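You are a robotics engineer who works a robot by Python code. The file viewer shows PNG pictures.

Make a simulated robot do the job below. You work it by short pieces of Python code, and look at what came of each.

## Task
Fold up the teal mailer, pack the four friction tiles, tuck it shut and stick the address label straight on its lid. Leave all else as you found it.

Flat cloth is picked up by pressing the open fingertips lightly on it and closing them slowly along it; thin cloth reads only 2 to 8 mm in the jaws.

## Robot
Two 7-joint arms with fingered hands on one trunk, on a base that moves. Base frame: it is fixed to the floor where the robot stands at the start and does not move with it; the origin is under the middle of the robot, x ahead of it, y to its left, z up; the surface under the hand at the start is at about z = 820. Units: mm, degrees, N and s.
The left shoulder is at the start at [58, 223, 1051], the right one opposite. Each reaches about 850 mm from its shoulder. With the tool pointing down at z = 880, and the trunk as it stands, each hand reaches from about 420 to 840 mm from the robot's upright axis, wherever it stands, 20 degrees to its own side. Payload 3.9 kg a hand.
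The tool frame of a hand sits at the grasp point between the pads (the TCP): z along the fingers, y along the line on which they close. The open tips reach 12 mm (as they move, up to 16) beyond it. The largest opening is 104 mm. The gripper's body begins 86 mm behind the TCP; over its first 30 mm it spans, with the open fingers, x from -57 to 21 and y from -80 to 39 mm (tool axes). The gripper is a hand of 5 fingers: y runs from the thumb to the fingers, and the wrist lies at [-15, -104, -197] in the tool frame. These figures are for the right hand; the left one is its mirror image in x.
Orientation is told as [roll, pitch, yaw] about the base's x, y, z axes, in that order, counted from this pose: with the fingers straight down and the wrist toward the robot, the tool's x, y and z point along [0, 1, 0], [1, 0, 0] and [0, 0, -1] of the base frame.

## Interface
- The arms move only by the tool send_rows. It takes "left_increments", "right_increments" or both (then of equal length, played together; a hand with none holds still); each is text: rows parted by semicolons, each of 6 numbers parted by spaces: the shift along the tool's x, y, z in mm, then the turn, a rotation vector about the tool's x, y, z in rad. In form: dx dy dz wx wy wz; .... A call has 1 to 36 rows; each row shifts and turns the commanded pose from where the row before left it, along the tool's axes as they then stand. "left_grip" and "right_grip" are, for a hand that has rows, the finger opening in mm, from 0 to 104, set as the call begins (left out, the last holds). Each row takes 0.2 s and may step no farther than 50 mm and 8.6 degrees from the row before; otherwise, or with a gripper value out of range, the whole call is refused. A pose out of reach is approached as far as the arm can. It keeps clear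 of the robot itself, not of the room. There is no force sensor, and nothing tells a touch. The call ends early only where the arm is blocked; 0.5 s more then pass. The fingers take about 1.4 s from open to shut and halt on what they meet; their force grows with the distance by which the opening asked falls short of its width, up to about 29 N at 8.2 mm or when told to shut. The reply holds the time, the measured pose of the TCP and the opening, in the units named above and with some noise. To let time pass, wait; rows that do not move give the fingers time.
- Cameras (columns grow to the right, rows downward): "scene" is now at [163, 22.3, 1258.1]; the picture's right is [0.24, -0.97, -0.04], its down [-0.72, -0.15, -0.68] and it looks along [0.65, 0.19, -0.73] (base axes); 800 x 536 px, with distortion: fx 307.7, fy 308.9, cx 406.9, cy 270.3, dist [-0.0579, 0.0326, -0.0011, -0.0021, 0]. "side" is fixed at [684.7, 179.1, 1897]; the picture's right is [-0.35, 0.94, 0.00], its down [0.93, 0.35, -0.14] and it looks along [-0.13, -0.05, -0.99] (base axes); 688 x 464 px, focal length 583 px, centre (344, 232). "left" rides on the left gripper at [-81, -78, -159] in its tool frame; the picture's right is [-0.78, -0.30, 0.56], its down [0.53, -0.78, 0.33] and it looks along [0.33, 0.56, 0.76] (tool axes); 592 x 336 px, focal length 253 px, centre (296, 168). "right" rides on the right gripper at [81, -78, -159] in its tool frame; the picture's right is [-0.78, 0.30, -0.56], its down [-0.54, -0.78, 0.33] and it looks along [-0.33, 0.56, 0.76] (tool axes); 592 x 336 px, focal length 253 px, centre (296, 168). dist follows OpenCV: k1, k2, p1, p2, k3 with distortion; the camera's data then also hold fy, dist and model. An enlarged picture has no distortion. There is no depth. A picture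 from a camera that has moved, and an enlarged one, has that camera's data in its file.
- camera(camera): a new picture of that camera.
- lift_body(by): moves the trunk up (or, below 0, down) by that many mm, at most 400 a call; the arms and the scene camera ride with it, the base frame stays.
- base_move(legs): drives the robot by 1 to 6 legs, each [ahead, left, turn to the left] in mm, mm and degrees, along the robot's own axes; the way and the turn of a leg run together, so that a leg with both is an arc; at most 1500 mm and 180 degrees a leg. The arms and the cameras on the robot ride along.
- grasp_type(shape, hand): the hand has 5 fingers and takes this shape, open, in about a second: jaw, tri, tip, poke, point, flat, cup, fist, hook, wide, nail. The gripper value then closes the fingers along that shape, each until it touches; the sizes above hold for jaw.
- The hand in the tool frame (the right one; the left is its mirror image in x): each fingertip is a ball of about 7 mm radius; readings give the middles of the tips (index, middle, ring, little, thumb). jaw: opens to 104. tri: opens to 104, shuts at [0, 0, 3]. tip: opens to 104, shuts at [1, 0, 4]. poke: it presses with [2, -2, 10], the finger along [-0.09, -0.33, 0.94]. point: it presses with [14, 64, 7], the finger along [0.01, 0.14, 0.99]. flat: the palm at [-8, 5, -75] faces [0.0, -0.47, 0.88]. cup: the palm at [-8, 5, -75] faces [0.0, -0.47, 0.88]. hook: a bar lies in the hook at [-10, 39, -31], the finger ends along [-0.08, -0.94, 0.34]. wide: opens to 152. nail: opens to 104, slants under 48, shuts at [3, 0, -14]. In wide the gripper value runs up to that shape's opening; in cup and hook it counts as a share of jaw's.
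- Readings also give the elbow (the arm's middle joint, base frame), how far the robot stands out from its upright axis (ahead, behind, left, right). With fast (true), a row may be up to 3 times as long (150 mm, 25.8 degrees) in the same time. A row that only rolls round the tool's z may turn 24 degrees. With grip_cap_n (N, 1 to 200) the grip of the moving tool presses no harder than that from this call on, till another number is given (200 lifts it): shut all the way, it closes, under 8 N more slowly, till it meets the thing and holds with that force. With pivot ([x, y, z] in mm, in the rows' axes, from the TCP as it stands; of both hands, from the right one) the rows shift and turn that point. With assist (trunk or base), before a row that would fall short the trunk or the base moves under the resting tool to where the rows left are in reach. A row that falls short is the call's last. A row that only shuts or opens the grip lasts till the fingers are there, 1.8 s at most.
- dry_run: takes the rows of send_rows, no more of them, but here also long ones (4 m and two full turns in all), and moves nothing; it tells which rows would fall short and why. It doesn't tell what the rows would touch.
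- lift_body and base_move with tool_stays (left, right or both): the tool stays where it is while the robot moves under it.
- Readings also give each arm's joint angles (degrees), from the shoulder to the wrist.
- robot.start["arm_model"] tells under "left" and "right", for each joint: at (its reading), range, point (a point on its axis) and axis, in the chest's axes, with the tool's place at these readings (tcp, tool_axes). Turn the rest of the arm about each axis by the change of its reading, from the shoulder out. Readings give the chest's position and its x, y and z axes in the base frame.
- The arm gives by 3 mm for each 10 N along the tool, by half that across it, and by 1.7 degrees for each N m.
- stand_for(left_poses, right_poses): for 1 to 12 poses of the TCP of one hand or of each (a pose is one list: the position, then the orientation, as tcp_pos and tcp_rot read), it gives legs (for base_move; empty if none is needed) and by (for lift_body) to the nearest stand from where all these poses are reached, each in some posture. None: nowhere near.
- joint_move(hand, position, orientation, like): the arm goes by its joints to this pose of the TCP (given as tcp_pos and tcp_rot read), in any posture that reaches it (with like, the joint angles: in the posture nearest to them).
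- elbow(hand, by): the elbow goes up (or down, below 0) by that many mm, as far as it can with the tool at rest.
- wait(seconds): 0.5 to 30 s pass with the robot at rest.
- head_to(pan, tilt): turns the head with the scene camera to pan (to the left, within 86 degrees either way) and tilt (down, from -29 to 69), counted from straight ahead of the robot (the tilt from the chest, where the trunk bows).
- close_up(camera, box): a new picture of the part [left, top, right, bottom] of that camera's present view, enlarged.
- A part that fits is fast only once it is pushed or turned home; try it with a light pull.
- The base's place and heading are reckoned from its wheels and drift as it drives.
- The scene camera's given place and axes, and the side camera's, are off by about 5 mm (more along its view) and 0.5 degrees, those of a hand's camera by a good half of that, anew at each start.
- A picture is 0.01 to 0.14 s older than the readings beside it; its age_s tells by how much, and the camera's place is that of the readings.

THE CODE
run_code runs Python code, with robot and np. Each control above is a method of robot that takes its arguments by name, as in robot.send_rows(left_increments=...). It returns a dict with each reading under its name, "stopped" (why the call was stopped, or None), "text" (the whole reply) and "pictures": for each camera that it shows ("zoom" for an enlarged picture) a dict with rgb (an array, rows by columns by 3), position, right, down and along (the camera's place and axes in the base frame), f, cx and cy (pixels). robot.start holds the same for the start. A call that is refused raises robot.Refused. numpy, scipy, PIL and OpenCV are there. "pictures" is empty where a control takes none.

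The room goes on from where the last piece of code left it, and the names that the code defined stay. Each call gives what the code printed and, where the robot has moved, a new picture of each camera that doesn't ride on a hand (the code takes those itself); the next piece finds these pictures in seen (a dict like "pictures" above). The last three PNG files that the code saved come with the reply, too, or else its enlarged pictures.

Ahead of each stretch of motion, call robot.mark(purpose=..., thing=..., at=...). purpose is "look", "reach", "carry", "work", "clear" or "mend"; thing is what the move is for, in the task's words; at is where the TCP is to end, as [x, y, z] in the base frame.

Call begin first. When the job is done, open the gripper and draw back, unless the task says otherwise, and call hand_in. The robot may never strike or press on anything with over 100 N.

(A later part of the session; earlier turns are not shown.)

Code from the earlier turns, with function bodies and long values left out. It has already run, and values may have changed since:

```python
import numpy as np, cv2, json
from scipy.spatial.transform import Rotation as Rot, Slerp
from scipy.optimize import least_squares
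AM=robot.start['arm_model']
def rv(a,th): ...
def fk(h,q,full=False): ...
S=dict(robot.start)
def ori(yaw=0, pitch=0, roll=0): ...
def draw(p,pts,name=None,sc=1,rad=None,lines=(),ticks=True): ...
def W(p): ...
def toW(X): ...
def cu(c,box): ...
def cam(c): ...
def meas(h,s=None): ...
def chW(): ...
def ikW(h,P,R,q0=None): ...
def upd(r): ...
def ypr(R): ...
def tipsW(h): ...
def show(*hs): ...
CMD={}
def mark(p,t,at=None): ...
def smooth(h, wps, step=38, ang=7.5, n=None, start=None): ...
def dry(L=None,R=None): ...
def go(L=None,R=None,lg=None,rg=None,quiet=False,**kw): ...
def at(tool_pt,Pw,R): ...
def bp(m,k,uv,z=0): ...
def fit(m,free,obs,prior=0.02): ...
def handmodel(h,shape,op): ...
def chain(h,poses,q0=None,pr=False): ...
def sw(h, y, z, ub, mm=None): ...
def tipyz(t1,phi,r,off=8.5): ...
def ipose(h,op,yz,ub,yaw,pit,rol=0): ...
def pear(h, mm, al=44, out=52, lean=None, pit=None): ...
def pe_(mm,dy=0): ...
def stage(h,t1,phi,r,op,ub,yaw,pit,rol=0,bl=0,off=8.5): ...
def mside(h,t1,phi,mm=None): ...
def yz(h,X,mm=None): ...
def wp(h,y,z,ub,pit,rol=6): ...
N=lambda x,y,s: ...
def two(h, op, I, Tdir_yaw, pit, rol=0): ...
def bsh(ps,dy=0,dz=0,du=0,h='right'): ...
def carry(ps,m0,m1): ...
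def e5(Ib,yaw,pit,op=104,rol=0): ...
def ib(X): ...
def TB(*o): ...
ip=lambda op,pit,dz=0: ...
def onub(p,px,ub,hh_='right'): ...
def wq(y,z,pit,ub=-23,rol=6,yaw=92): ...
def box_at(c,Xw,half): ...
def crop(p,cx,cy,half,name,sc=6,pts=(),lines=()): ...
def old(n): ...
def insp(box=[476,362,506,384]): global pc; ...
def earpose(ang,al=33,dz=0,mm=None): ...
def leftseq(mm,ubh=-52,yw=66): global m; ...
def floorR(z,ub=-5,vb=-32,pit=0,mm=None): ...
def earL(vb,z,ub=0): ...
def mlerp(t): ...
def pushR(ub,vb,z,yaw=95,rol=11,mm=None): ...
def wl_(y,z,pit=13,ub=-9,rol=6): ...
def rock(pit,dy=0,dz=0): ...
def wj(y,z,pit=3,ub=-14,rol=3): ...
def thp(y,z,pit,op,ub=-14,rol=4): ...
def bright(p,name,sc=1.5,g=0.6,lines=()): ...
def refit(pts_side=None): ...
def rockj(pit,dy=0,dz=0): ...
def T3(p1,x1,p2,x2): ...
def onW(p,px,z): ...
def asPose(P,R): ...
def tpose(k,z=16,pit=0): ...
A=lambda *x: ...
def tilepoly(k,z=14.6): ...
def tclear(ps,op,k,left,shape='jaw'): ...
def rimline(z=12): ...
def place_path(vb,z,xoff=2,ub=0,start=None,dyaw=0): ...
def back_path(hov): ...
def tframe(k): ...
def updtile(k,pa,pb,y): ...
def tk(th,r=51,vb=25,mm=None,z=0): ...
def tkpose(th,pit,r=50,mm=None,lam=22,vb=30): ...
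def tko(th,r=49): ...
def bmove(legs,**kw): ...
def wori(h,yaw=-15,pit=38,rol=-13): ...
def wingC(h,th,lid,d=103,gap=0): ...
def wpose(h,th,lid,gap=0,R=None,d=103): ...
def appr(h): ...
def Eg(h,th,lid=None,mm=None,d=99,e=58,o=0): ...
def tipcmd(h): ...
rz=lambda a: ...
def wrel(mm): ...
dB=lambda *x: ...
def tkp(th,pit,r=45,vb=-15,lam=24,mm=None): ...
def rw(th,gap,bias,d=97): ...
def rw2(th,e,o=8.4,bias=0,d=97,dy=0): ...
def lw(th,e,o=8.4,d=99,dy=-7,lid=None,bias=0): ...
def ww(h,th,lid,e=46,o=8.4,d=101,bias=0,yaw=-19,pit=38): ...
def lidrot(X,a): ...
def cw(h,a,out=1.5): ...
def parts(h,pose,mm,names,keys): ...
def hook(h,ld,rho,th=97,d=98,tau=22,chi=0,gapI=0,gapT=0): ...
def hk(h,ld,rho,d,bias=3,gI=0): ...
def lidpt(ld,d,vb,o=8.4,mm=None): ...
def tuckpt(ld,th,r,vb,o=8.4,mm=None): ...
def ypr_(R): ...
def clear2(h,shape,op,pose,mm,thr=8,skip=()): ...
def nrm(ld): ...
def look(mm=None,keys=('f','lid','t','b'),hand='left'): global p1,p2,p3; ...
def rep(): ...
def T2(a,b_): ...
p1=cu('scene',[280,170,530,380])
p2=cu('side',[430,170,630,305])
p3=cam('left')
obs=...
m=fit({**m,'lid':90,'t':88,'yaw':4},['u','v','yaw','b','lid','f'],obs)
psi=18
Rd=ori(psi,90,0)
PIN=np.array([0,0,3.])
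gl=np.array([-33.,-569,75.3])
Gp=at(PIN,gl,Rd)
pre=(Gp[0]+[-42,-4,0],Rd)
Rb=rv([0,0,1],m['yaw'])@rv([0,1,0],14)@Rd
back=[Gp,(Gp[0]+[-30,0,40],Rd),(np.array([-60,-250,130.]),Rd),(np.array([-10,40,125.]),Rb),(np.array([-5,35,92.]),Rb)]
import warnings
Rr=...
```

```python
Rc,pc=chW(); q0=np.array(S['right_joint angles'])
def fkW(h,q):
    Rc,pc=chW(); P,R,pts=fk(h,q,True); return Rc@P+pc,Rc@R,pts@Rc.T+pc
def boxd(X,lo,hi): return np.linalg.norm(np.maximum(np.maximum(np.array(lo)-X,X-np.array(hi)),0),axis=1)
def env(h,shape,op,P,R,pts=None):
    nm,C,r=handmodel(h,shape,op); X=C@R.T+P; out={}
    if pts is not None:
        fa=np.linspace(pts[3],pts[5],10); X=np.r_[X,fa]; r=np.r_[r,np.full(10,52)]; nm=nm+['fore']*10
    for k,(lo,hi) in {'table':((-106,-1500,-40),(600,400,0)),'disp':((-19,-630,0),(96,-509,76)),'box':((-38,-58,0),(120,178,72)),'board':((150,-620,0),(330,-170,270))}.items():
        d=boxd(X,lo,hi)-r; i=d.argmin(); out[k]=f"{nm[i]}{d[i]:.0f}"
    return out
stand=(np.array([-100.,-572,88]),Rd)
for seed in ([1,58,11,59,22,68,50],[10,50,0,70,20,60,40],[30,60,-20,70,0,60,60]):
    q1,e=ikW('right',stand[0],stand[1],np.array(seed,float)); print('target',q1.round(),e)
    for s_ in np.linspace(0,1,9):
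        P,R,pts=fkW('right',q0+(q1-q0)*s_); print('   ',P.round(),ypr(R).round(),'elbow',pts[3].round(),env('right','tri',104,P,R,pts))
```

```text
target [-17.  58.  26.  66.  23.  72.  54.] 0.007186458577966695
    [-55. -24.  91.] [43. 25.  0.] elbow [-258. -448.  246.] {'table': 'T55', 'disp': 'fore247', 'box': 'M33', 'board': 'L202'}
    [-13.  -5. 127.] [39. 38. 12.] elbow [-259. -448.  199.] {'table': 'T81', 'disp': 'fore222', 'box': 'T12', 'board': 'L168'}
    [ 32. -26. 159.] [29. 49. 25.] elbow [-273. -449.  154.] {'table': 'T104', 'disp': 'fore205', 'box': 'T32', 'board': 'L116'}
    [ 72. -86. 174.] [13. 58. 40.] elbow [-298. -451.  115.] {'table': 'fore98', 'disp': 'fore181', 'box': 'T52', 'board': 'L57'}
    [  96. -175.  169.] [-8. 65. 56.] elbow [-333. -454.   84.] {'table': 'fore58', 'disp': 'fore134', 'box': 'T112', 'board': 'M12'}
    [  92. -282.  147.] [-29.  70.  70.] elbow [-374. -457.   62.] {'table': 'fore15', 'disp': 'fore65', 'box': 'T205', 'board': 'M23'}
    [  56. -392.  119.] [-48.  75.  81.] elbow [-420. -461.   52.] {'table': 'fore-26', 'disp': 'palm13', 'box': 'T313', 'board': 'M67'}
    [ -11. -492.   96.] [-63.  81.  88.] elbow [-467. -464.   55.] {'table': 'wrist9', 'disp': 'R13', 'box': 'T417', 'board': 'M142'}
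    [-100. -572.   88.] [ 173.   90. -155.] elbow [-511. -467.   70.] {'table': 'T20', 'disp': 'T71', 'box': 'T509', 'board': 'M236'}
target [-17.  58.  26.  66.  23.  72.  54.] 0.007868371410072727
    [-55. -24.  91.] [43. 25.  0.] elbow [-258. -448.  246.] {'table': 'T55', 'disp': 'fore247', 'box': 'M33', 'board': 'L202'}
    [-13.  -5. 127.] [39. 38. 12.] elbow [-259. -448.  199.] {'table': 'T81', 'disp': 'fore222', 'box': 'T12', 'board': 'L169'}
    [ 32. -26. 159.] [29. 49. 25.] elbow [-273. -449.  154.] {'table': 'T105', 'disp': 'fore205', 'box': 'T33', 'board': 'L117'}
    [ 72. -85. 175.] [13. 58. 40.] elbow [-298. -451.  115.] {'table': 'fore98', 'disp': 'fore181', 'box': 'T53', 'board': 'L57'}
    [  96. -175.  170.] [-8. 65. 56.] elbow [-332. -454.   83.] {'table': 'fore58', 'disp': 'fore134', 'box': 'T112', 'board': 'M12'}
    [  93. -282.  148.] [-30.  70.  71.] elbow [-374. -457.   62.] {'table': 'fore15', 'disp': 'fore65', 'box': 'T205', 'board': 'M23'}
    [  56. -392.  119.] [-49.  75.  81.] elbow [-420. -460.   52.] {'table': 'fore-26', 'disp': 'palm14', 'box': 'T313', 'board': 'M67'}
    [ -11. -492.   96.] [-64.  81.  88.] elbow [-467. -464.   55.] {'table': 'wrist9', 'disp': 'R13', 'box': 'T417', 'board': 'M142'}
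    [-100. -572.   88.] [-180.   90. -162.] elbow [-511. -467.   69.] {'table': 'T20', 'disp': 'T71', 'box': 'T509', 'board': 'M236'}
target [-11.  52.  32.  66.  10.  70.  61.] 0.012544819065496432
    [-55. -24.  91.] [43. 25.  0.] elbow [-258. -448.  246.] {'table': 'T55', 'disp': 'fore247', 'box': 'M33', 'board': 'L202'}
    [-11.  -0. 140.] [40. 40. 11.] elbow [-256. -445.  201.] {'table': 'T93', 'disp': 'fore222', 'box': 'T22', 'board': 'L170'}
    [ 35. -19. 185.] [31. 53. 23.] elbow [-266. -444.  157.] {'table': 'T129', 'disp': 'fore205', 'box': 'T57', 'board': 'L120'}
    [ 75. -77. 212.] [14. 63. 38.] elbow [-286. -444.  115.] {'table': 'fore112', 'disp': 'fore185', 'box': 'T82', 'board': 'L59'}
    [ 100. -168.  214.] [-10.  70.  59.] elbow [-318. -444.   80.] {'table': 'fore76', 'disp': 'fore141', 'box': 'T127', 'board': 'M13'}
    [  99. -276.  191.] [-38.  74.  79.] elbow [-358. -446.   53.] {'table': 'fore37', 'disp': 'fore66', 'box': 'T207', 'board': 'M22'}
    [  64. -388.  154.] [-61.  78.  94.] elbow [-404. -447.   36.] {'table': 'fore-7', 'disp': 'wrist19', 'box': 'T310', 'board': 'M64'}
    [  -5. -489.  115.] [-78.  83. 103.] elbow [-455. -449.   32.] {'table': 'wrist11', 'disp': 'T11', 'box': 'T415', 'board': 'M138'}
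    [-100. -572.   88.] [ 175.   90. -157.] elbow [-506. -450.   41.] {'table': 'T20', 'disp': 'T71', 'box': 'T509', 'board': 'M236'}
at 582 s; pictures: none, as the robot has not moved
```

```python
for midP,midR,seed in [((-115,-260,135),ori(22,78,0),[15,40,-15,120,0,10,45]),((-125,-320,130),ori(20,80,0),[10,40,0,115,10,20,45]),((-110,-200,140),ori(25,72,0),[20,35,-20,125,0,0,45])]:
    q1,e=ikW('right',np.array(midP,float),midR,np.array(seed,float)); print('target',q1.round(),round(e,2))
    for s_ in np.linspace(0,1,7):
        P,R,pts=fkW('right',q0+(q1-q0)*s_); print('   ',P.round(),ypr(R).round(),'elbow',pts[3].round(),env('right','tri',104,P,R,pts))
    Rr=smooth('right',[(np.array([-108.,-500,98]),ori(psi+1,88,0)),(np.array([-98.,-560,80]),Rd),pre],step=44,ang=7.5,start=(np.array(midP,float),midR))
    for (P,R),(q,e) in list(zip(Rr,chain('right',Rr,q1)))[1::2]+[(Rr[-1],chain('right',Rr,q1)[-1])]: print('      row',P.round(),q.round(),round(e,1),env('right','tri',40,P,R,fkW('right',q)[2]))
```

```text
target [-29.  36.  30. 137.   1.  17.  50.] 0.01
    [-55. -24.  91.] [43. 25.  0.] elbow [-258. -448.  246.] {'table': 'T55', 'disp': 'fore247', 'box': 'M33', 'board': 'L202'}
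    [-81.  42. 127.] [48. 40. 10.] elbow [-249. -435.  172.] {'table': 'T79', 'disp': 'fore208', 'box': 'T66', 'board': 'palm245'}
    [-90.  54. 174.] [42. 55. 22.] elbow [-272. -424.   96.] {'table': 'T116', 'disp': 'fore215', 'box': 'T84', 'board': 'palm251'}
    [-78.  11. 205.] [20. 67. 41.] elbow [-327. -413.   30.] {'table': 'fore122', 'disp': 'fore261', 'box': 'T90', 'board': 'L227'}
    [-65. -71. 203.] [-11.  73.  62.] elbow [-408. -404.  -12.] {'table': 'fore107', 'disp': 'fore282', 'box': 'T77', 'board': 'L200'}
    [ -74. -169.  172.] [-22.  77.  58.] elbow [-506. -395.  -19.] {'table': 'T106', 'disp': 'fore262', 'box': 'T114', 'board': 'M196'}
    [-115. -260.  135.] [22. 78.  0.] elbow [-604. -385.   15.] {'table': 'T70', 'disp': 'L232', 'box': 'T215', 'board': 'M239'}
      row [-115. -324.  130.] [-31.  37.  37. 126.   3.  28.  54.] 0.0 {'table': 'T94', 'disp': 'L182', 'box': 'T271', 'board': 'M246'}
      row [-112. -405.  117.] [-28.  39.  40. 111.   5.  42.  57.] 0.0 {'table': 'T81', 'disp': 'T132', 'box': 'I347', 'board': 'M245'}
      row [-109. -485.  101.] [-22.  44.  39.  92.   7.  55.  59.] 0.0 {'table': 'T65', 'disp': 'T84', 'box': 'I421', 'board': 'M243'}
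      row [ -97. -562.   79.] [-10.  50.  32.  68.   8.  69.  61.] 0.0 {'table': 'T40', 'disp': 'T67', 'box': 'I494', 'board': 'M233'}
      row [ -78. -574.   75.] [-3. 51. 28. 61.  7. 71. 62.] 0.0 {'table': 'T34', 'disp': 'T48', 'box': 'I504', 'board': 'M214'}
target [-34.  36.  38. 129.   5.  27.  51.] 0.01
    [-55. -24.  91.] [43. 25.  0.] elbow [-258. -448.  246.] {'table': 'T55', 'disp': 'fore247', 'box': 'M33', 'board': 'L202'}
    [-75.  42. 133.] [47. 41. 12.] elbow [-249. -435.  170.] {'table': 'T84', 'disp': 'fore208', 'box': 'T62', 'board': 'palm238'}
    [-75.  46. 184.] [37. 57. 28.] elbow [-275. -424.   92.] {'table': 'T125', 'disp': 'fore218', 'box': 'T79', 'board': 'palm233'}
    [-56. -11. 212.] [ 9. 68. 52.] elbow [-334. -414.   26.] {'table': 'fore110', 'disp': 'fore257', 'box': 'T85', 'board': 'L200'}
    [ -45. -110.  201.] [-26.  72.  75.] elbow [-420. -405.  -13.] {'table': 'fore87', 'disp': 'fore254', 'box': 'T79', 'board': 'M168'}
    [ -66. -222.  164.] [-38.  77.  72.] elbow [-522. -396.  -14.] {'table': 'wrist97', 'disp': 'palm222', 'box': 'T155', 'board': 'M189'}
    [-125. -320.  130.] [20. 80.  0.] elbow [-620. -387.   29.] {'table': 'T68', 'disp': 'L193', 'box': 'T273', 'board': 'M251'}
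      row [-121. -379.  123.] [-32.  38.  41. 117.   7.  37.  53.] 0.0 {'table': 'T88', 'disp': 'L153', 'box': 'I325', 'board': 'M253'}
      row [-114. -454.  108.] [-27.  42.  40. 100.   9.  50.  56.] 0.0 {'table': 'T72', 'disp': 'T101', 'box': 'I393', 'board': 'M247'}
      row [-105. -529.   90.] [-18.  48.  36.  79.  10.  63.  59.] 0.0 {'table': 'T52', 'disp': 'T75', 'box': 'I464', 'board': 'M240'}
      row [ -78. -574.   75.] [-4. 52. 26. 61.  9. 71. 61.] 0.0 {'table': 'T34', 'disp': 'T48', 'box': 'I504', 'board': 'M214'}
      row [ -78. -574.   75.] [-4. 52. 26. 61.  9. 71. 61.] 0.0 {'table': 'T34', 'disp': 'T48', 'box': 'I504', 'board': 'M214'}
target [-26.  42.  22. 144.  -0.   3.  50.] 1.71
    [-55. -24.  91.] [43. 25.  0.] elbow [-258. -448.  246.] {'table': 'T55', 'disp': 'fore247', 'box': 'M33', 'board': 'L202'}
    [-83.  33. 116.] [48. 37.  8.] elbow [-252. -439.  175.] {'table': 'T71', 'disp': 'fore211', 'box': 'T68', 'board': 'palm245'}
    [-96.  47. 153.] [44. 51. 18.] elbow [-275. -431.  104.] {'table': 'T98', 'disp': 'fore217', 'box': 'T83', 'board': 'palm257'}
    [-92.  17. 180.] [31. 62. 29.] elbow [-326. -425.   43.] {'table': 'T119', 'disp': 'fore261', 'box': 'T86', 'board': 'L244'}
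    [-82. -45. 184.] [12. 69. 39.] elbow [-400. -419.    4.] {'table': 'T120', 'disp': 'fore296', 'box': 'T77', 'board': 'L221'}
    [ -85. -124.  166.] [ 5. 73. 33.] elbow [-487. -414.   -5.] {'table': 'T101', 'disp': 'fore293', 'box': 'T91', 'board': 'M205'}
    [-109. -201.  139.] [25. 72. -0.] elbow [-576. -409.   21.] {'table': 'T76', 'disp': 'palm278', 'box': 'T164', 'board': 'M228'}
      row [-110. -268.  136.] [-31.  40.  33. 135.   2.  17.  53.] 0.0 {'table': 'T101', 'disp': 'L223', 'box': 'T220', 'board': 'M239'}
      row [-110. -354.  126.] [-31.  40.  39. 120.   4.  33.  56.] 0.0 {'table': 'T90', 'disp': 'L158', 'box': 'I298', 'board': 'M241'}
      row [-109. -438.  111.] [-27.  42.  40. 103.   6.  47.  58.] 0.0 {'table': 'T74', 'disp': 'T106', 'box': 'I377', 'board': 'M242'}
      row [-107. -522.   92.] [-18.  46.  37.  81.   8.  61.  60.] 0.0 {'table': 'T55', 'disp': 'T77', 'box': 'I457', 'board': 'M242'}
      row [ -78. -574.   75.] [-3. 52. 27. 61.  7. 71. 62.] 0.0 {'table': 'T34', 'disp': 'T48', 'box': 'I504', 'board': 'M214'}
      row [ -78. -574.   75.] [-3. 52. 27. 61.  7. 71. 62.] 0.0 {'table': 'T34', 'disp': 'T48', 'box': 'I504', 'board': 'M214'}
at 582 s; pictures: none, as the robot has not moved
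```

```python
def ik_elb(h,P,R,ze,q0):
    rg=np.array(AM[h]['range'])
    def f(q):
        p,r_,pts=fkW(h,q); return np.r_[p-P,Rot.from_matrix(r_@R.T).as_rotvec()*200,0.3*(pts[3][2]-ze)]
    s=least_squares(f,np.clip(q0,rg[:,0]+.5,rg[:,1]-.5),bounds=(rg[:,0],rg[:,1])); return s.x,np.linalg.norm(s.fun)
P0,R0=meas('right')
Rr=smooth('right',[(np.array([-80,-130,112.]),ori(37,40,0)),(np.array([-104,-430,100.]),ori(23,78,0)),(np.array([-98,-555,80.]),ori(psi,89,0)),pre],step=44,ang=7)
q=q0
for ze in (200,150,110,80):
    q,e=ik_elb('right',P0,R0,ze,q); print(ze,q.round(),round(e,1),env('right','tri',104,P0,R0,fkW('right',q)[2]))
    ch=chain('right',Rr,q)
    for (P,R),(qq,e) in list(zip(Rr,ch))[1::3]+[(Rr[-1],ch[-1])]: print('      row',P.round(),qq.round(),round(e,1),fkW('right',qq)[2][3].round(),env('right','tri',40,P,R,fkW('right',qq)[2]))
```

```text
200 [ 91.  56. -81. 134.  44. -46.  51.] 0.0 {'table': 'T54', 'disp': 'fore223', 'box': 'M31', 'board': 'L200'}
      row [-72. -86. 107.] [ 85.  74. -78. 142.  34. -35.  56.] 0.0 [-347. -495.  205.] {'table': 'T81', 'disp': 'fore277', 'box': 'I45', 'board': 'L200'}
      row [ -90. -214.  111.] [ 128.  108. -131.  139.  -22.   -2.   94.] 0.0 [-524. -502.  174.] {'table': 'T79', 'disp': 'palm246', 'box': 'I149', 'board': 'M210'}
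      row [-101. -344.  105.] [ 147.  135. -137.  121.  -18.   30.   81.] 0.0 [-592. -426.   53.] {'table': 'T71', 'disp': 'L149', 'box': 'I278', 'board': 'M227'}
      row [-103. -476.   95.] [ 163.  141. -137.   93.  -11.   53.   74.] 0.0 [-550. -405.    4.] {'table': 'T58', 'disp': 'M83', 'box': 'I410', 'board': 'M235'}
      row [ -78. -574.   75.] [ 170.  130. -147.   68.    6.   65.   62.] 15.8 [-505. -444.   32.] {'table': 'T34', 'disp': 'T48', 'box': 'I504', 'board': 'M214'}
      row [ -78. -574.   75.] [ 170.  130. -147.   68.    6.   65.   62.] 15.8 [-505. -444.   32.] {'table': 'T34', 'disp': 'T48', 'box': 'I504', 'board': 'M214'}
150 [ 75.  54. -64. 134.  46. -53.  42.] 0.0 {'table': 'T54', 'disp': 'fore209', 'box': 'M31', 'board': 'L200'}
      row [-72. -86. 107.] [ 67.  72. -59. 142.  39. -38.  48.] 0.0 [-348. -492.  175.] {'table': 'T81', 'disp': 'fore272', 'box': 'I45', 'board': 'L200'}
      row [ -90. -214.  111.] [ 78. 103. -90. 139. -82. -16. 159.] 0.1 [-503. -510.  248.] {'table': 'T79', 'disp': 'palm246', 'box': 'I149', 'board': 'M210'}
      row [-101. -344.  105.] [-18. 124. -44. 124. -90. -93. 172.] 20.2 [-361. -465.  373.] {'table': 'T71', 'disp': 'L149', 'box': 'I278', 'board': 'M227'}
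      row [-103. -476.   95.] [ -19.  108.  -44.  105.  -90. -104.  172.] 58.3 [-397. -501.  300.] {'table': 'T58', 'disp': 'M83', 'box': 'I410', 'board': 'M235'}
      row [ -78. -574.   75.] [ 15.  93. -63.  90. -90. -93. 172.] 95.8 [-443. -514.  230.] {'table': 'T34', 'disp': 'T48', 'box': 'fore494', 'board': 'M214'}
      row [ -78. -574.   75.] [ 15.  93. -63.  90. -90. -93. 172.] 95.8 [-443. -514.  230.] {'table': 'T34', 'disp': 'T48', 'box': 'fore494', 'board': 'M214'}
110 [ 65.  49. -51. 134.  47. -59.  35.] 0.0 {'table': 'T54', 'disp': 'fore207', 'box': 'M31', 'board': 'L200'}
      row [-72. -86. 107.] [ 54.  69. -43. 142.  43. -42.  41.] 0.0 [-349. -485.  143.] {'table': 'T81', 'disp': 'fore268', 'box': 'I45', 'board': 'L200'}
      row [ -90. -214.  111.] [ 63. 103. -77. 139. -82. -19. 160.] 0.1 [-495. -509.  266.] {'table': 'T79', 'disp': 'palm246', 'box': 'I149', 'board': 'M210'}
      row [-101. -344.  105.] [-18. 124. -44. 124. -90. -93. 172.] 20.2 [-361. -465.  373.] {'table': 'T71', 'disp': 'L149', 'box': 'I278', 'board': 'M227'}
      row [-103. -476.   95.] [ -19.  108.  -44.  105.  -90. -104.  172.] 58.3 [-397. -501.  300.] {'table': 'T58', 'disp': 'M83', 'box': 'I410', 'board': 'M235'}
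      row [ -78. -574.   75.] [ 15.  93. -63.  90. -90. -93. 172.] 95.8 [-443. -514.  230.] {'table': 'T34', 'disp': 'T48', 'box': 'fore494', 'board': 'M214'}
      row [ -78. -574.   75.] [ 15.  93. -63.  90. -90. -93. 172.] 95.8 [-443. -514.  230.] {'table': 'T34', 'disp': 'T48', 'box': 'fore494', 'board': 'M214'}
80 [ 58.  45. -43. 134.  48. -64.  30.] 0.0 {'table': 'T54', 'disp': 'fore212', 'box': 'M31', 'board': 'L200'}
      row [-72. -86. 107.] [ 44.  63. -32. 142.  46. -47.  34.] 0.0 [-350. -473.  109.] {'table': 'T81', 'disp': 'fore265', 'box': 'I45', 'board': 'L200'}
      row [ -90. -214.  111.] [-46.  70.  44. 139.  53.  -3.  19.] 0.0 [-527. -498.  159.] {'table': 'T79', 'disp': 'palm246', 'box': 'I149', 'board': 'M210'}
      row [-101. -344.  105.] [-65.  63.  52. 121.  40.  36.  30.] 0.0 [-580. -485.  180.] {'table': 'T71', 'disp': 'L149', 'box': 'I278', 'board': 'M227'}
      row [-103. -476.   95.] [-53.  66.  37.  93.  44.  64.  33.] 0.0 [-552. -491.  159.] {'table': 'T58', 'disp': 'M83', 'box': 'I410', 'board': 'M235'}
      row [ -78. -574.   75.] [-12.  68.   4.  61.  42.  79.  44.] 0.0 [-480. -490.  107.] {'table': 'T34', 'disp': 'T48', 'box': 'I504', 'board': 'M214'}
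      row [ -78. -574.   75.] [-12.  68.   4.  61.  42.  79.  44.] 0.0 [-480. -490.  107.] {'table': 'T34', 'disp': 'T48', 'box': 'I504', 'board': 'M214'}
at 582 s; pictures: none, as the robot has not moved
```

```python
cands={'a':[(np.array([-52,-65,118.]),ori(35,50,0)),(np.array([-52,-160,118.]),ori(24,80,0)),(np.array([-78,-420,100.]),ori(19,88,0)),(np.array([-92,-550,80.]),ori(psi,89.8,0)),pre],
'b':[(np.array([-45,-90,118.]),ori(32,48,0)),(np.array([-45,-220,115.]),ori(20,76,0)),(np.array([-75,-430,98.]),ori(18,87,0)),(np.array([-92,-550,80.]),ori(psi,89.8,0)),pre]}
for nm_,w_ in cands.items():
  Rr=smooth('right',w_,step=44,ang=7.5); q=q0
  for ze in (246,170,110,70):
    q,e=ik_elb('right',P0,R0,ze,q); ch=chain('right',Rr,q); print(nm_,len(Rr),ze,q.round(),round(e,1))
    for (P,R),(qq,e) in list(zip(Rr,ch))[2::3]+[(Rr[-1],ch[-1])]: print('      row',P.round(),qq.round(),round(e,1),fkW('right',qq)[2][3].round(),*env('right','tri',40,P,R,fkW('right',qq)[2]).values())
```

```text
a 19 246 [106.  57. -98. 134.  40. -40.  61.] 0.0
      row [-52. -49. 115.] [ 89.  66. -89. 141.   6. -39.  79.] 0.0 [-304. -476.  202.] T86 fore255 T28 L197
      row [-52. -99. 118.] [ 66.  74. -83. 141. -51. -42. 114.] 0.0 [-362. -495.  170.] T84 fore273 T47 M189
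      row [ -52. -174.  118.] [ 56.  79. -86. 132. -87. -61. 141.] 0.0 [-392. -503.  172.] wrist75 fore263 T111 M183
      row [ -64. -296.  111.] [  54.   92.  -89.  120. -100.  -72.  166.] 0.0 [-444. -514.  220.] wrist72 L171 T231 M196
      row [ -79. -431.   99.] [ -30.  105.  -26.  105.  -90. -103.  172.] 32.6 [-388. -503.  276.] T59 L89 I364 M214
      row [ -91. -554.   79.] [ -3.  96. -49.  93. -90. -99. 172.] 86.6 [-435. -513.  243.] T40 T62 I486 M227
      row [ -78. -574.   75.] [ 15.  93. -62.  90. -90. -93. 172.] 95.8 [-443. -514.  230.] T34 T48 fore494 M214
a 19 170 [ 81.  55. -70. 134.  46. -51.  45.] 0.0
      row [-52. -49. 115.] [ 65.  63. -61. 141.  16. -41.  62.] 0.0 [-314. -470.  143.] T86 fore248 T28 L197
      row [-52. -99. 118.] [ 24.  66. -36. 141. -39. -30.  94.] 0.0 [-400. -479.   92.] T84 fore287 T47 M189
      row [ -52. -174.  118.] [  1.  67. -23. 132. -95. -41. 142.] 0.0 [-454. -483.   90.] wrist75 palm267 T111 M183
      row [ -64. -296.  111.] [-12.  94. -26. 120. -98. -75. 165.] 0.0 [-430. -513.  234.] wrist72 L171 T231 M196
      row [ -79. -431.   99.] [ -30.  105.  -26.  105.  -90. -103.  172.] 32.6 [-388. -503.  276.] T59 L89 I364 M214
      row [ -91. -554.   79.] [ -3.  96. -49.  93. -90. -99. 172.] 86.6 [-435. -513.  243.] T40 T62 I486 M227
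      row [ -78. -574.   75.] [ 15.  93. -62.  90. -90. -93. 172.] 95.8 [-443. -514.  230.] T34 T48 fore494 M214
a 19 110 [ 65.  49. -51. 134.  47. -59.  35.] 0.0
      row [-52. -49. 115.] [ 48.  56. -41. 141.  25. -46.  46.] 0.0 [-323. -450.   86.] T86 fore252 T28 L197
      row [-52. -99. 118.] [ 10.  49. -15. 141.  -6. -22.  52.] 0.0 [-434. -430.   10.] T84 fore303 T47 M189
      row [ -52. -174.  118.] [ -7.  29.   5. 132. -13.   8.  47.] 0.0 [-517. -347.  -50.] wrist75 palm267 T111 M183
      row [ -64. -296.  111.] [-14.  32.  23. 120.  -6.  27.  53.] 0.0 [-548. -367.  -29.] wrist72 L171 T231 M196
      row [ -79. -431.   99.] [-15.  37.  34.  99.  -1.  47.  59.] 0.0 [-544. -393.   -9.] T59 L89 I364 M214
      row [ -91. -554.   79.] [-7. 47. 35. 69.  2. 67. 64.] 0.0 [-501. -432.   16.] T40 T62 I486 M227
      row [ -78. -574.   75.] [-1. 49. 31. 61.  1. 71. 65.] 0.0 [-474. -440.   22.] T34 T48 I504 M214
a 19 70 [ 56.  44. -41. 134.  48. -66.  28.] 0.0
      row [-52. -49. 115.] [ 39.  49. -30. 141.  31. -50.  34.] 0.0 [-329. -426.   43.] T86 fore263 T28 L197
      row [-52. -99. 118.] [  8.  43. -11. 141.   9. -23.  34.] 0.0 [-442. -405.  -15.] T84 fore307 T47 M189
      row [ -52. -174.  118.] [ -7.  31.   4. 132.   5.   8.  30.] 0.0 [-516. -358.  -44.] wrist75 palm267 T111 M183
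      row [ -64. -296.  111.] [-17.  38.  21. 120.  10.  27.  39.] 0.0 [-552. -393.   -6.] wrist72 L171 T231 M196
      row [ -79. -431.   99.] [-21.  44.  31.  99.  14.  48.  47.] 0.0 [-553. -421.   22.] T59 L89 I364 M214
      row [ -91. -554.   79.] [-13.  52.  28.  69.  15.  68.  56.] 0.0 [-510. -451.   44.] T40 T62 I486 M227
      row [ -78. -574.   75.] [-6. 54. 24. 61. 14. 72. 58.] 0.0 [-483. -457.   46.] T34 T48 I504 M214
b 17 246 [106.  57. -98. 134.  40. -40.  61.] 0.0
      row [-46. -69. 115.] [ 91.  69. -89. 141.   7. -39.  79.] 0.0 [-318. -483.  207.] T87 fore263 T31 L186
      row [ -45. -149.  117.] [ 70.  82. -87. 140. -55. -42. 122.] 0.0 [-396. -507.  197.] T83 fore274 T91 M170
      row [ -47. -255.  113.] [ 62.  90. -93. 127. -90. -61. 154.] 0.0 [-435. -513.  214.] wrist77 palm202 T191 M177
      row [ -68. -385.  103.] [-26. 107. -26. 111. -90. -96. 172.] 12.7 [-387. -502.  286.] T64 L103 I318 M201
      row [ -89. -514.   86.] [ -17.   99.  -38.   97.  -90. -101.  172.] 67.9 [-420. -511.  256.] T47 T60 I446 M225
      row [ -78. -574.   75.] [ 14.  93. -62.  90. -90. -93. 172.] 95.8 [-443. -514.  230.] T34 T48 fore494 M214
b 17 170 [ 81.  55. -70. 134.  46. -51.  45.] 0.0
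      row [-46. -69. 115.] [ 65.  66. -61. 141.  17. -41.  63.] 0.0 [-325. -478.  153.] T87 fore256 T31 L186
      row [ -45. -149.  117.] [ 31.  79. -45. 140. -51. -36. 115.] 0.0 [-412. -505.  163.] T83 fore276 T91 M170
      row [ -47. -255.  113.] [ 21.  89. -51. 127. -90. -61. 154.] 0.0 [-436. -513.  212.] wrist77 palm202 T191 M177
      row [ -68. -385.  103.] [-26. 107. -26. 111. -90. -96. 172.] 12.6 [-387. -501.  287.] T64 L103 I318 M201
      row [ -89. -514.   86.] [ -17.   99.  -38.   97.  -90. -101.  172.] 67.9 [-420. -511.  256.] T47 T60 I446 M225
      row [ -78. -574.   75.] [ 15.  93. -62.  90. -90. -93. 172.] 95.8 [-443. -514.  230.] T34 T48 fore494 M214
b 17 110 [ 65.  49. -51. 134.  47. -59.  35.] 0.0
      row [-46. -69. 115.] [ 47.  59. -40. 141.  26. -45.  47.] 0.0 [-332. -460.   96.] T87 fore256 T31 L186
      row [ -45. -149.  117.] [  1.  53.  -4. 140.  -5. -19.  55.] 0.0 [-461. -446.   29.] T83 fore283 T91 M170
      row [ -47. -255.  113.] [-12.  35.  17. 127.  -9.  12.  53.] 0.0 [-535. -378.  -25.] wrist77 palm202 T191 M177
      row [ -68. -385.  103.] [-16.  36.  32. 109.  -3.  37.  57.] 0.0 [-550. -387.  -12.] T64 L103 I318 M201
      row [ -89. -514.   86.] [-12.  43.  36.  81.   1.  60.  62.] 0.0 [-523. -418.    7.] T47 T60 I446 M225
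      row [ -78. -574.   75.] [-1. 49. 31. 61.  1. 71. 65.] 0.0 [-474. -440.   22.] T34 T48 I504 M214
b 17 70 [ 56.  44. -41. 134.  48. -66.  28.] 0.0
      row [-46. -69. 115.] [ 38.  52. -28. 141.  31. -50.  35.] 0.0 [-337. -436.   51.] T87 fore264 T31 L186
      row [ -45. -149.  117.] [  1.  47.  -1. 140.  12. -20.  35.] 0.0 [-467. -423.    2.] T83 fore283 T91 M170
      row [ -47. -255.  113.] [-14.  38.  16. 127.  11.  12.  34.] 0.0 [-535. -393.  -13.] wrist77 palm202 T191 M177
      row [ -68. -385.  103.] [-21.  43.  29. 109.  14.  38.  43.] 0.0 [-558. -416.   19.] T64 L103 I318 M201
      row [ -89. -514.   86.] [-18.  50.  31.  81.  16.  61.  52.] 0.0 [-533. -443.   41.] T47 T60 I446 M225
      row [ -78. -574.   75.] [-6. 55. 23. 61. 15. 72. 58.] 0.0 [-483. -458.   48.] T34 T48 I504 M214
at 582 s; pictures: none, as the robot has not moved
```

```python
mark('reach','address label',pre[0])
r=upd(robot.elbow(hand='right',by=-160)); print(r['stopped'],r['right_joint angles'],toW(np.array(r['right_elbow'])).round())
r=upd(robot.grasp_type(shape='tri',hand='right')); show('right')
Rr=smooth('right',cands['b'],step=44,ang=7.5)
for (P,R),(qq,e) in list(zip(Rr,chain('right',Rr))): print('      row',P.round(),qq.round(),round(e,1),fkW('right',qq)[2][3].round(),*env('right','tri',104 if P[1]>-100 else 45,P,R,fkW('right',qq)[2]).values())
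print(dry(None,Rr+back))
```

```text
None [59.5, 46.7, -44.9, 134.5, 47.8, -63.1, 31.6] [-262. -412.   88.]
right P[-52.73 -22.74  88.7 ] ypr[43.1 25.   0.1] open 94.5 q[ 60  47 -45 134  48 -63  32] err[ 2.08 -0.65 -3.1 ] [0.07 0.06 0.24]
    tips I [-19.46  20.72 111.58] M [-12.84   2.82 105.44] R [-57.86 -62.46 136.7 ] L [-53.53 -73.21 142.12] T [-86.86 -53.84  62.54]
      row [-53. -30.  98.] [ 57.  48. -43. 137.  44. -61.  34.] 0.0 [-274. -419.   86.] T59 fore218 M44 L198
      row [-49. -48. 108.] [ 50.  52. -39. 139.  37. -55.  37.] 0.0 [-302. -435.   80.] T64 fore239 T43 L191
      row [-46. -69. 115.] [ 41.  56. -33. 141.  29. -47.  41.] 0.0 [-336. -448.   73.] T66 fore260 T48 M186
      row [-45. -92. 118.] [ 28.  57. -24. 143.  19. -39.  44.] 0.0 [-376. -455.   59.] T64 fore279 T58 M171
      row [ -45. -118.  118.] [ 13.  55. -12. 142.  10. -30.  45.] 0.0 [-421. -450.   38.] T83 fore290 T65 M173
      row [ -45. -149.  117.] [  1.  49.  -2. 140.   5. -19.  44.] 0.0 [-466. -433.   14.] T81 fore283 T91 M169
      row [ -45. -182.  116.] [ -7.  43.   6. 137.   2.  -8.  42.] 0.0 [-501. -408.   -7.] T79 palm261 T121 M171
      row [ -45. -217.  115.] [-11.  36.  11. 132.   1.   4.  40.] 0.0 [-524. -382.  -24.] T77 palm234 T154 M174
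      row [ -47. -255.  113.] [-13.  37.  17. 128.   3.  12.  42.] 0.0 [-536. -386.  -17.] T75 palm202 T191 M177
      row [ -52. -297.  111.] [-16.  38.  22. 122.   4.  20.  44.] 0.0 [-547. -392.   -8.] T72 L168 T232 M183
      row [ -60. -341.  107.] [-19.  39.  27. 116.   6.  29.  46.] 0.0 [-554. -398.    0.] T68 L133 I275 M192
      row [ -68. -385.  103.] [-19.  40.  30. 108.   7.  37.  49.] 0.0 [-555. -404.    7.] T63 L103 I319 M201
      row [ -75. -428.   98.] [-19.  41.  32. 100.   8.  45.  51.] 0.0 [-551. -410.   11.] T57 L87 I362 M209
      row [ -82. -471.   93.] [-18.  44.  33.  91.   9.  53.  54.] 0.0 [-543. -421.   19.] T52 T64 I404 M217
      row [ -89. -514.   86.] [-16.  47.  33.  81.  10.  60.  56.] 0.0 [-530. -432.   27.] T45 T60 I447 M224
      row [ -91. -554.   79.] [-11.  50.  31.  69.  10.  68.  59.] 0.0 [-507. -443.   34.] T38 T62 I486 M227
      row [ -78. -574.   75.] [-4. 53. 26. 60.  9. 72. 60.] 0.0 [-480. -450.   38.] T33 T48 I504 M214
every row is in reach
right fingertips at the last pose, as now bent (base frame): [[419.0, 419.0, 967.0], [432.0, 407.0, 966.0], [388.0, 348.0, 914.0], [391.0, 335.0, 914.0], [399.0, 399.0, 852.0]]
at 586 s; pictures: scene, side
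```

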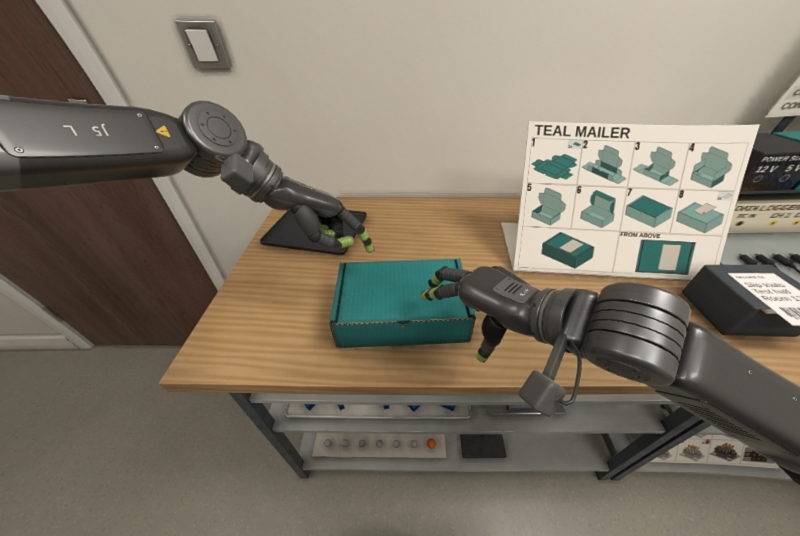

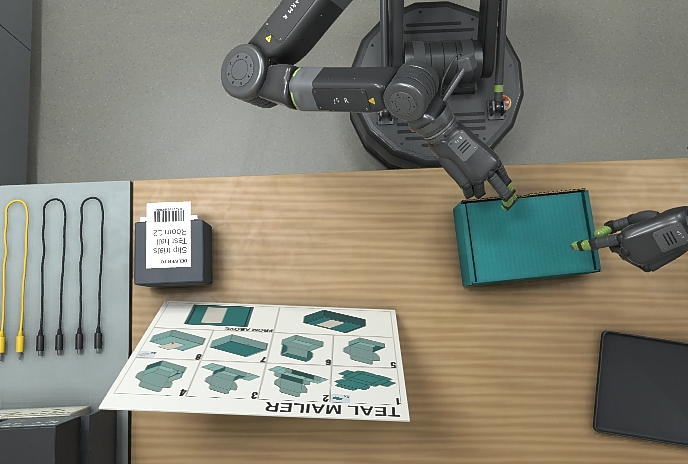

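```python
mark('reach','address label',pre[0])
r=go(None,Rr,rg=36)
LAB=np.array([(70.3,-531.2,75.5),(70.4,-607.1,75.5),(-43.5,-607.1,75.2),(-43.5,-531.1,75.2),(70.3,-531.2,75.5)])
p1=cu('scene',[640,240,800,400]); p2=cu('side',[105,130,245,300]); p3=cam('right')
tp=W(tipsW('right'))
draw(p1,tp,'a1.png',lines=[W(LAB)],rad=7);draw(p2,tp,'a2.png',sc=1.3,lines=[W(LAB)],rad=7);draw(p3,tp,'a3.png',sc=1.8,lines=[W(LAB)],rad=7)
```

```text
right P[ -75.03 -575.38   73.  ] ypr[ 157.    89.9 -138.6] open 35.7 q[-1 50 28 59  3 72 64] err[ 2.82 -1.46 -2.3 ] [-0.04 -0.09  0.4 ]
    tips I [ -73.8  -565.88   98.1 ] M [ -68.85 -583.31   96.52] R [-118.94 -616.03   66.06] L [-122.52 -630.92   64.76] T [ -72.27 -574.39   46.1 ]
at 591 s; pictures: scene, side, a1.png, a2.png, a3.png
```

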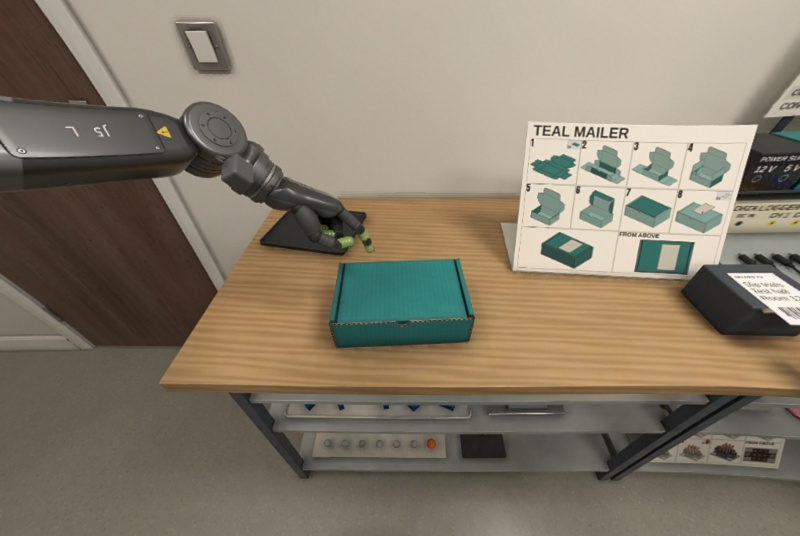

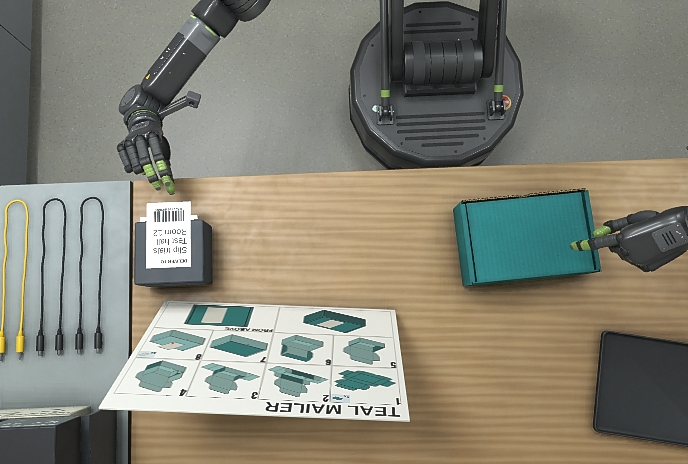

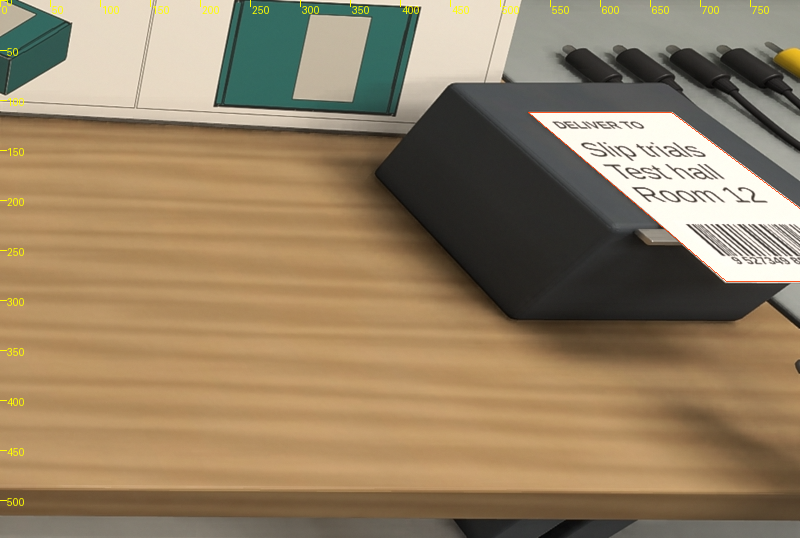

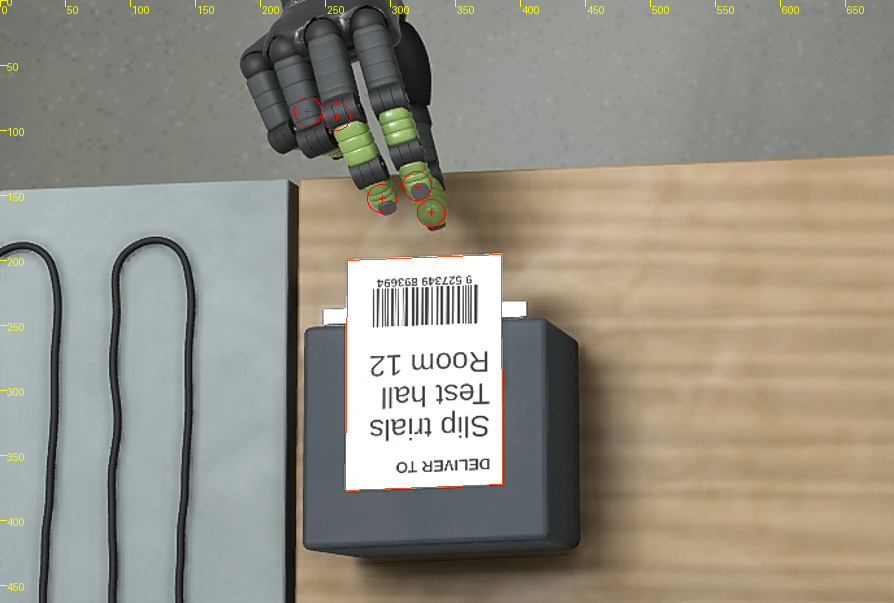

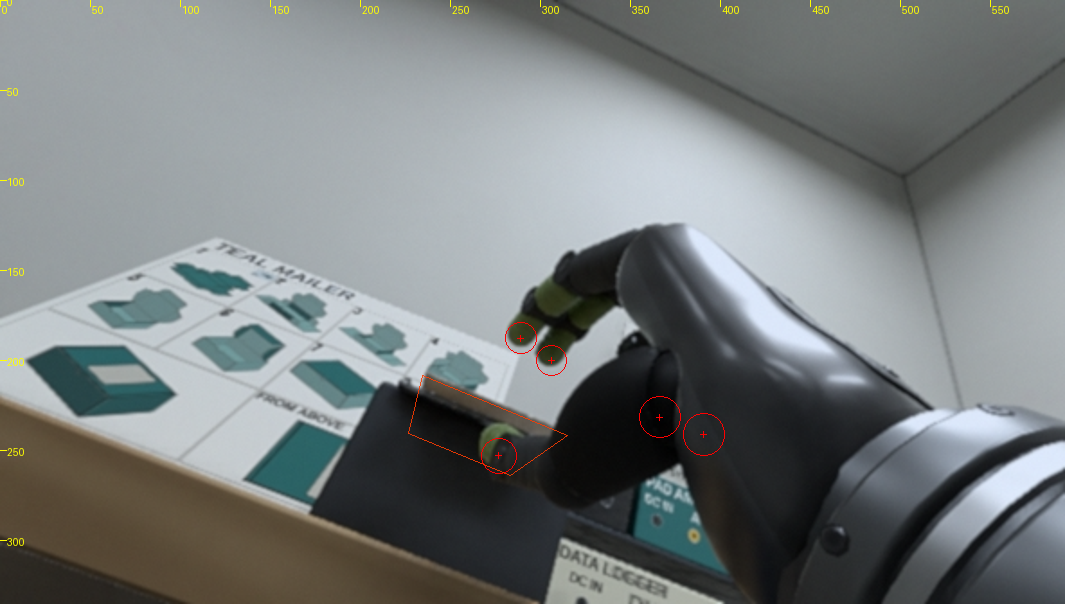

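```python
P0,R0=CMD['right']; d=np.array([39.6,7,2.3])
Rr=[(P0+d*np.array([s_,min(1,s_*1.3),min(1,s_*1.6)]),Rd) for s_ in (0.15,0.45,0.75,0.93,1.0)]
mark('reach','address label',Rr[-1][0])
r=go(None,Rr)
p2=cu('side',[125,175,225,285]); p3=cu('right',[180,130,400,290])
tp=W(tipsW('right'))
draw(p2,tp,'a2.png',sc=1.3,lines=[W(LAB)],rad=7);bright(p3,'a3.png',sc=1.6,g=0.6)
```

```text
right P[ -36.04 -569.32   77.5 ] ypr[ 160.6   89.9 -142.1] open 35.7 q[ 8 51 22 56  2 70 63] err[ 2.22 -2.39 -0.1 ] [-0.03 -0.09  0.5 ]
    tips I [ -34.82 -559.82  102.6 ] M [ -29.84 -577.24  101.01] R [ -79.87 -610.04   70.55] L [ -83.43 -624.94   69.25] T [ -33.27 -568.32   50.6 ]
at 593 s; pictures: scene, side, a2.png, a3.png
```

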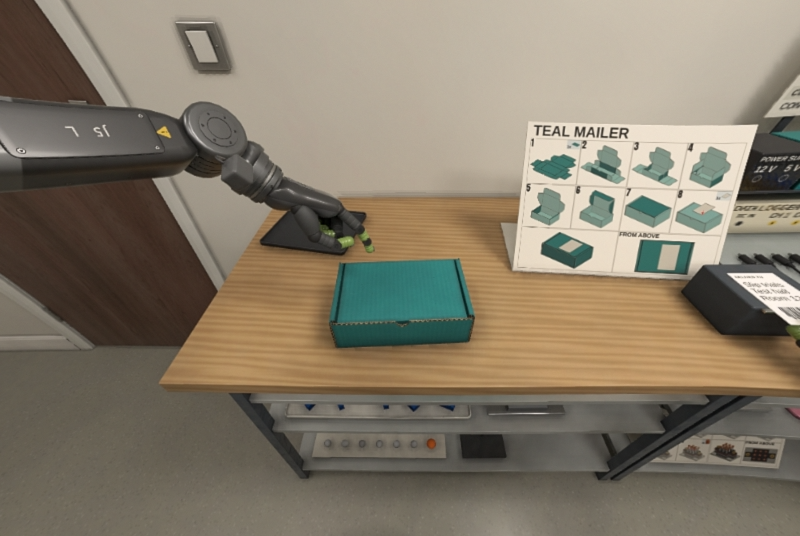

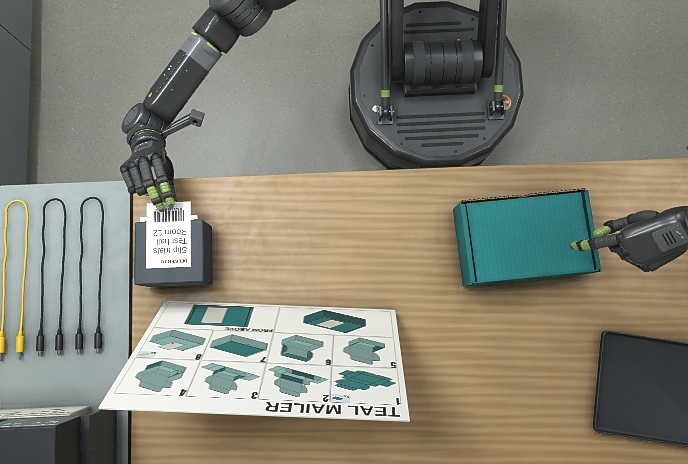

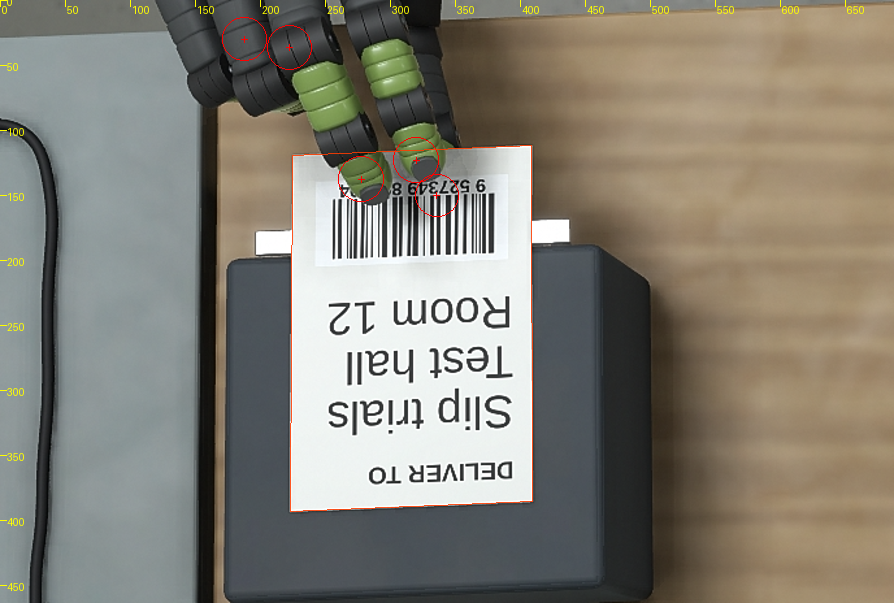

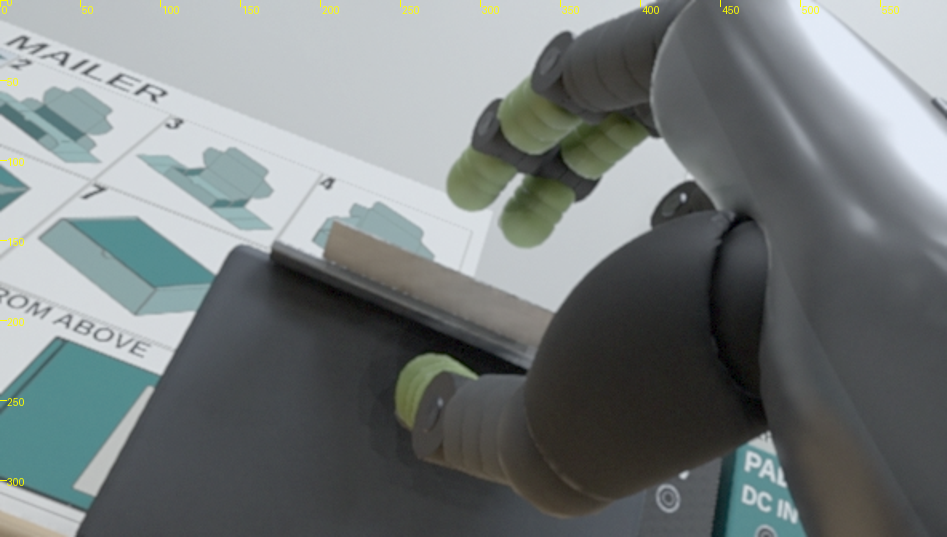

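```python
mark('reach','address label',CMD['right'][0])
r=go(None,[CMD['right']],rg=0,grip_cap_n=11)
p2=cu('side',[125,175,225,285]); p3=cu('right',[180,130,400,290]); p1=cu('scene',[700,255,800,360])
tp=W(tipsW('right'))
draw(p2,[],'a2.png',sc=1.3,lines=[W(LAB)]);bright(p3,'a3.png',sc=1.6,g=0.6); draw(p1,[],'a1.png',lines=[W(LAB)])
```

```text
right P[ -35.4  -566.77   76.1 ] ypr[ 147.8   89.8 -129.5] open 0.0 q[ 8 51 22 56  2 70 63] err[ 2.86  0.16 -1.5 ] [-0.11 -0.17  0.3 ]
    tips I [ -34.82 -558.66   81.39] M [ -28.5  -574.59   80.83] R [ -81.55 -608.7    70.04] L [ -84.04 -620.9    68.36] T [ -33.26 -566.18   69.51]
at 595 s; pictures: scene, side, a2.png, a3.png, a1.png
```

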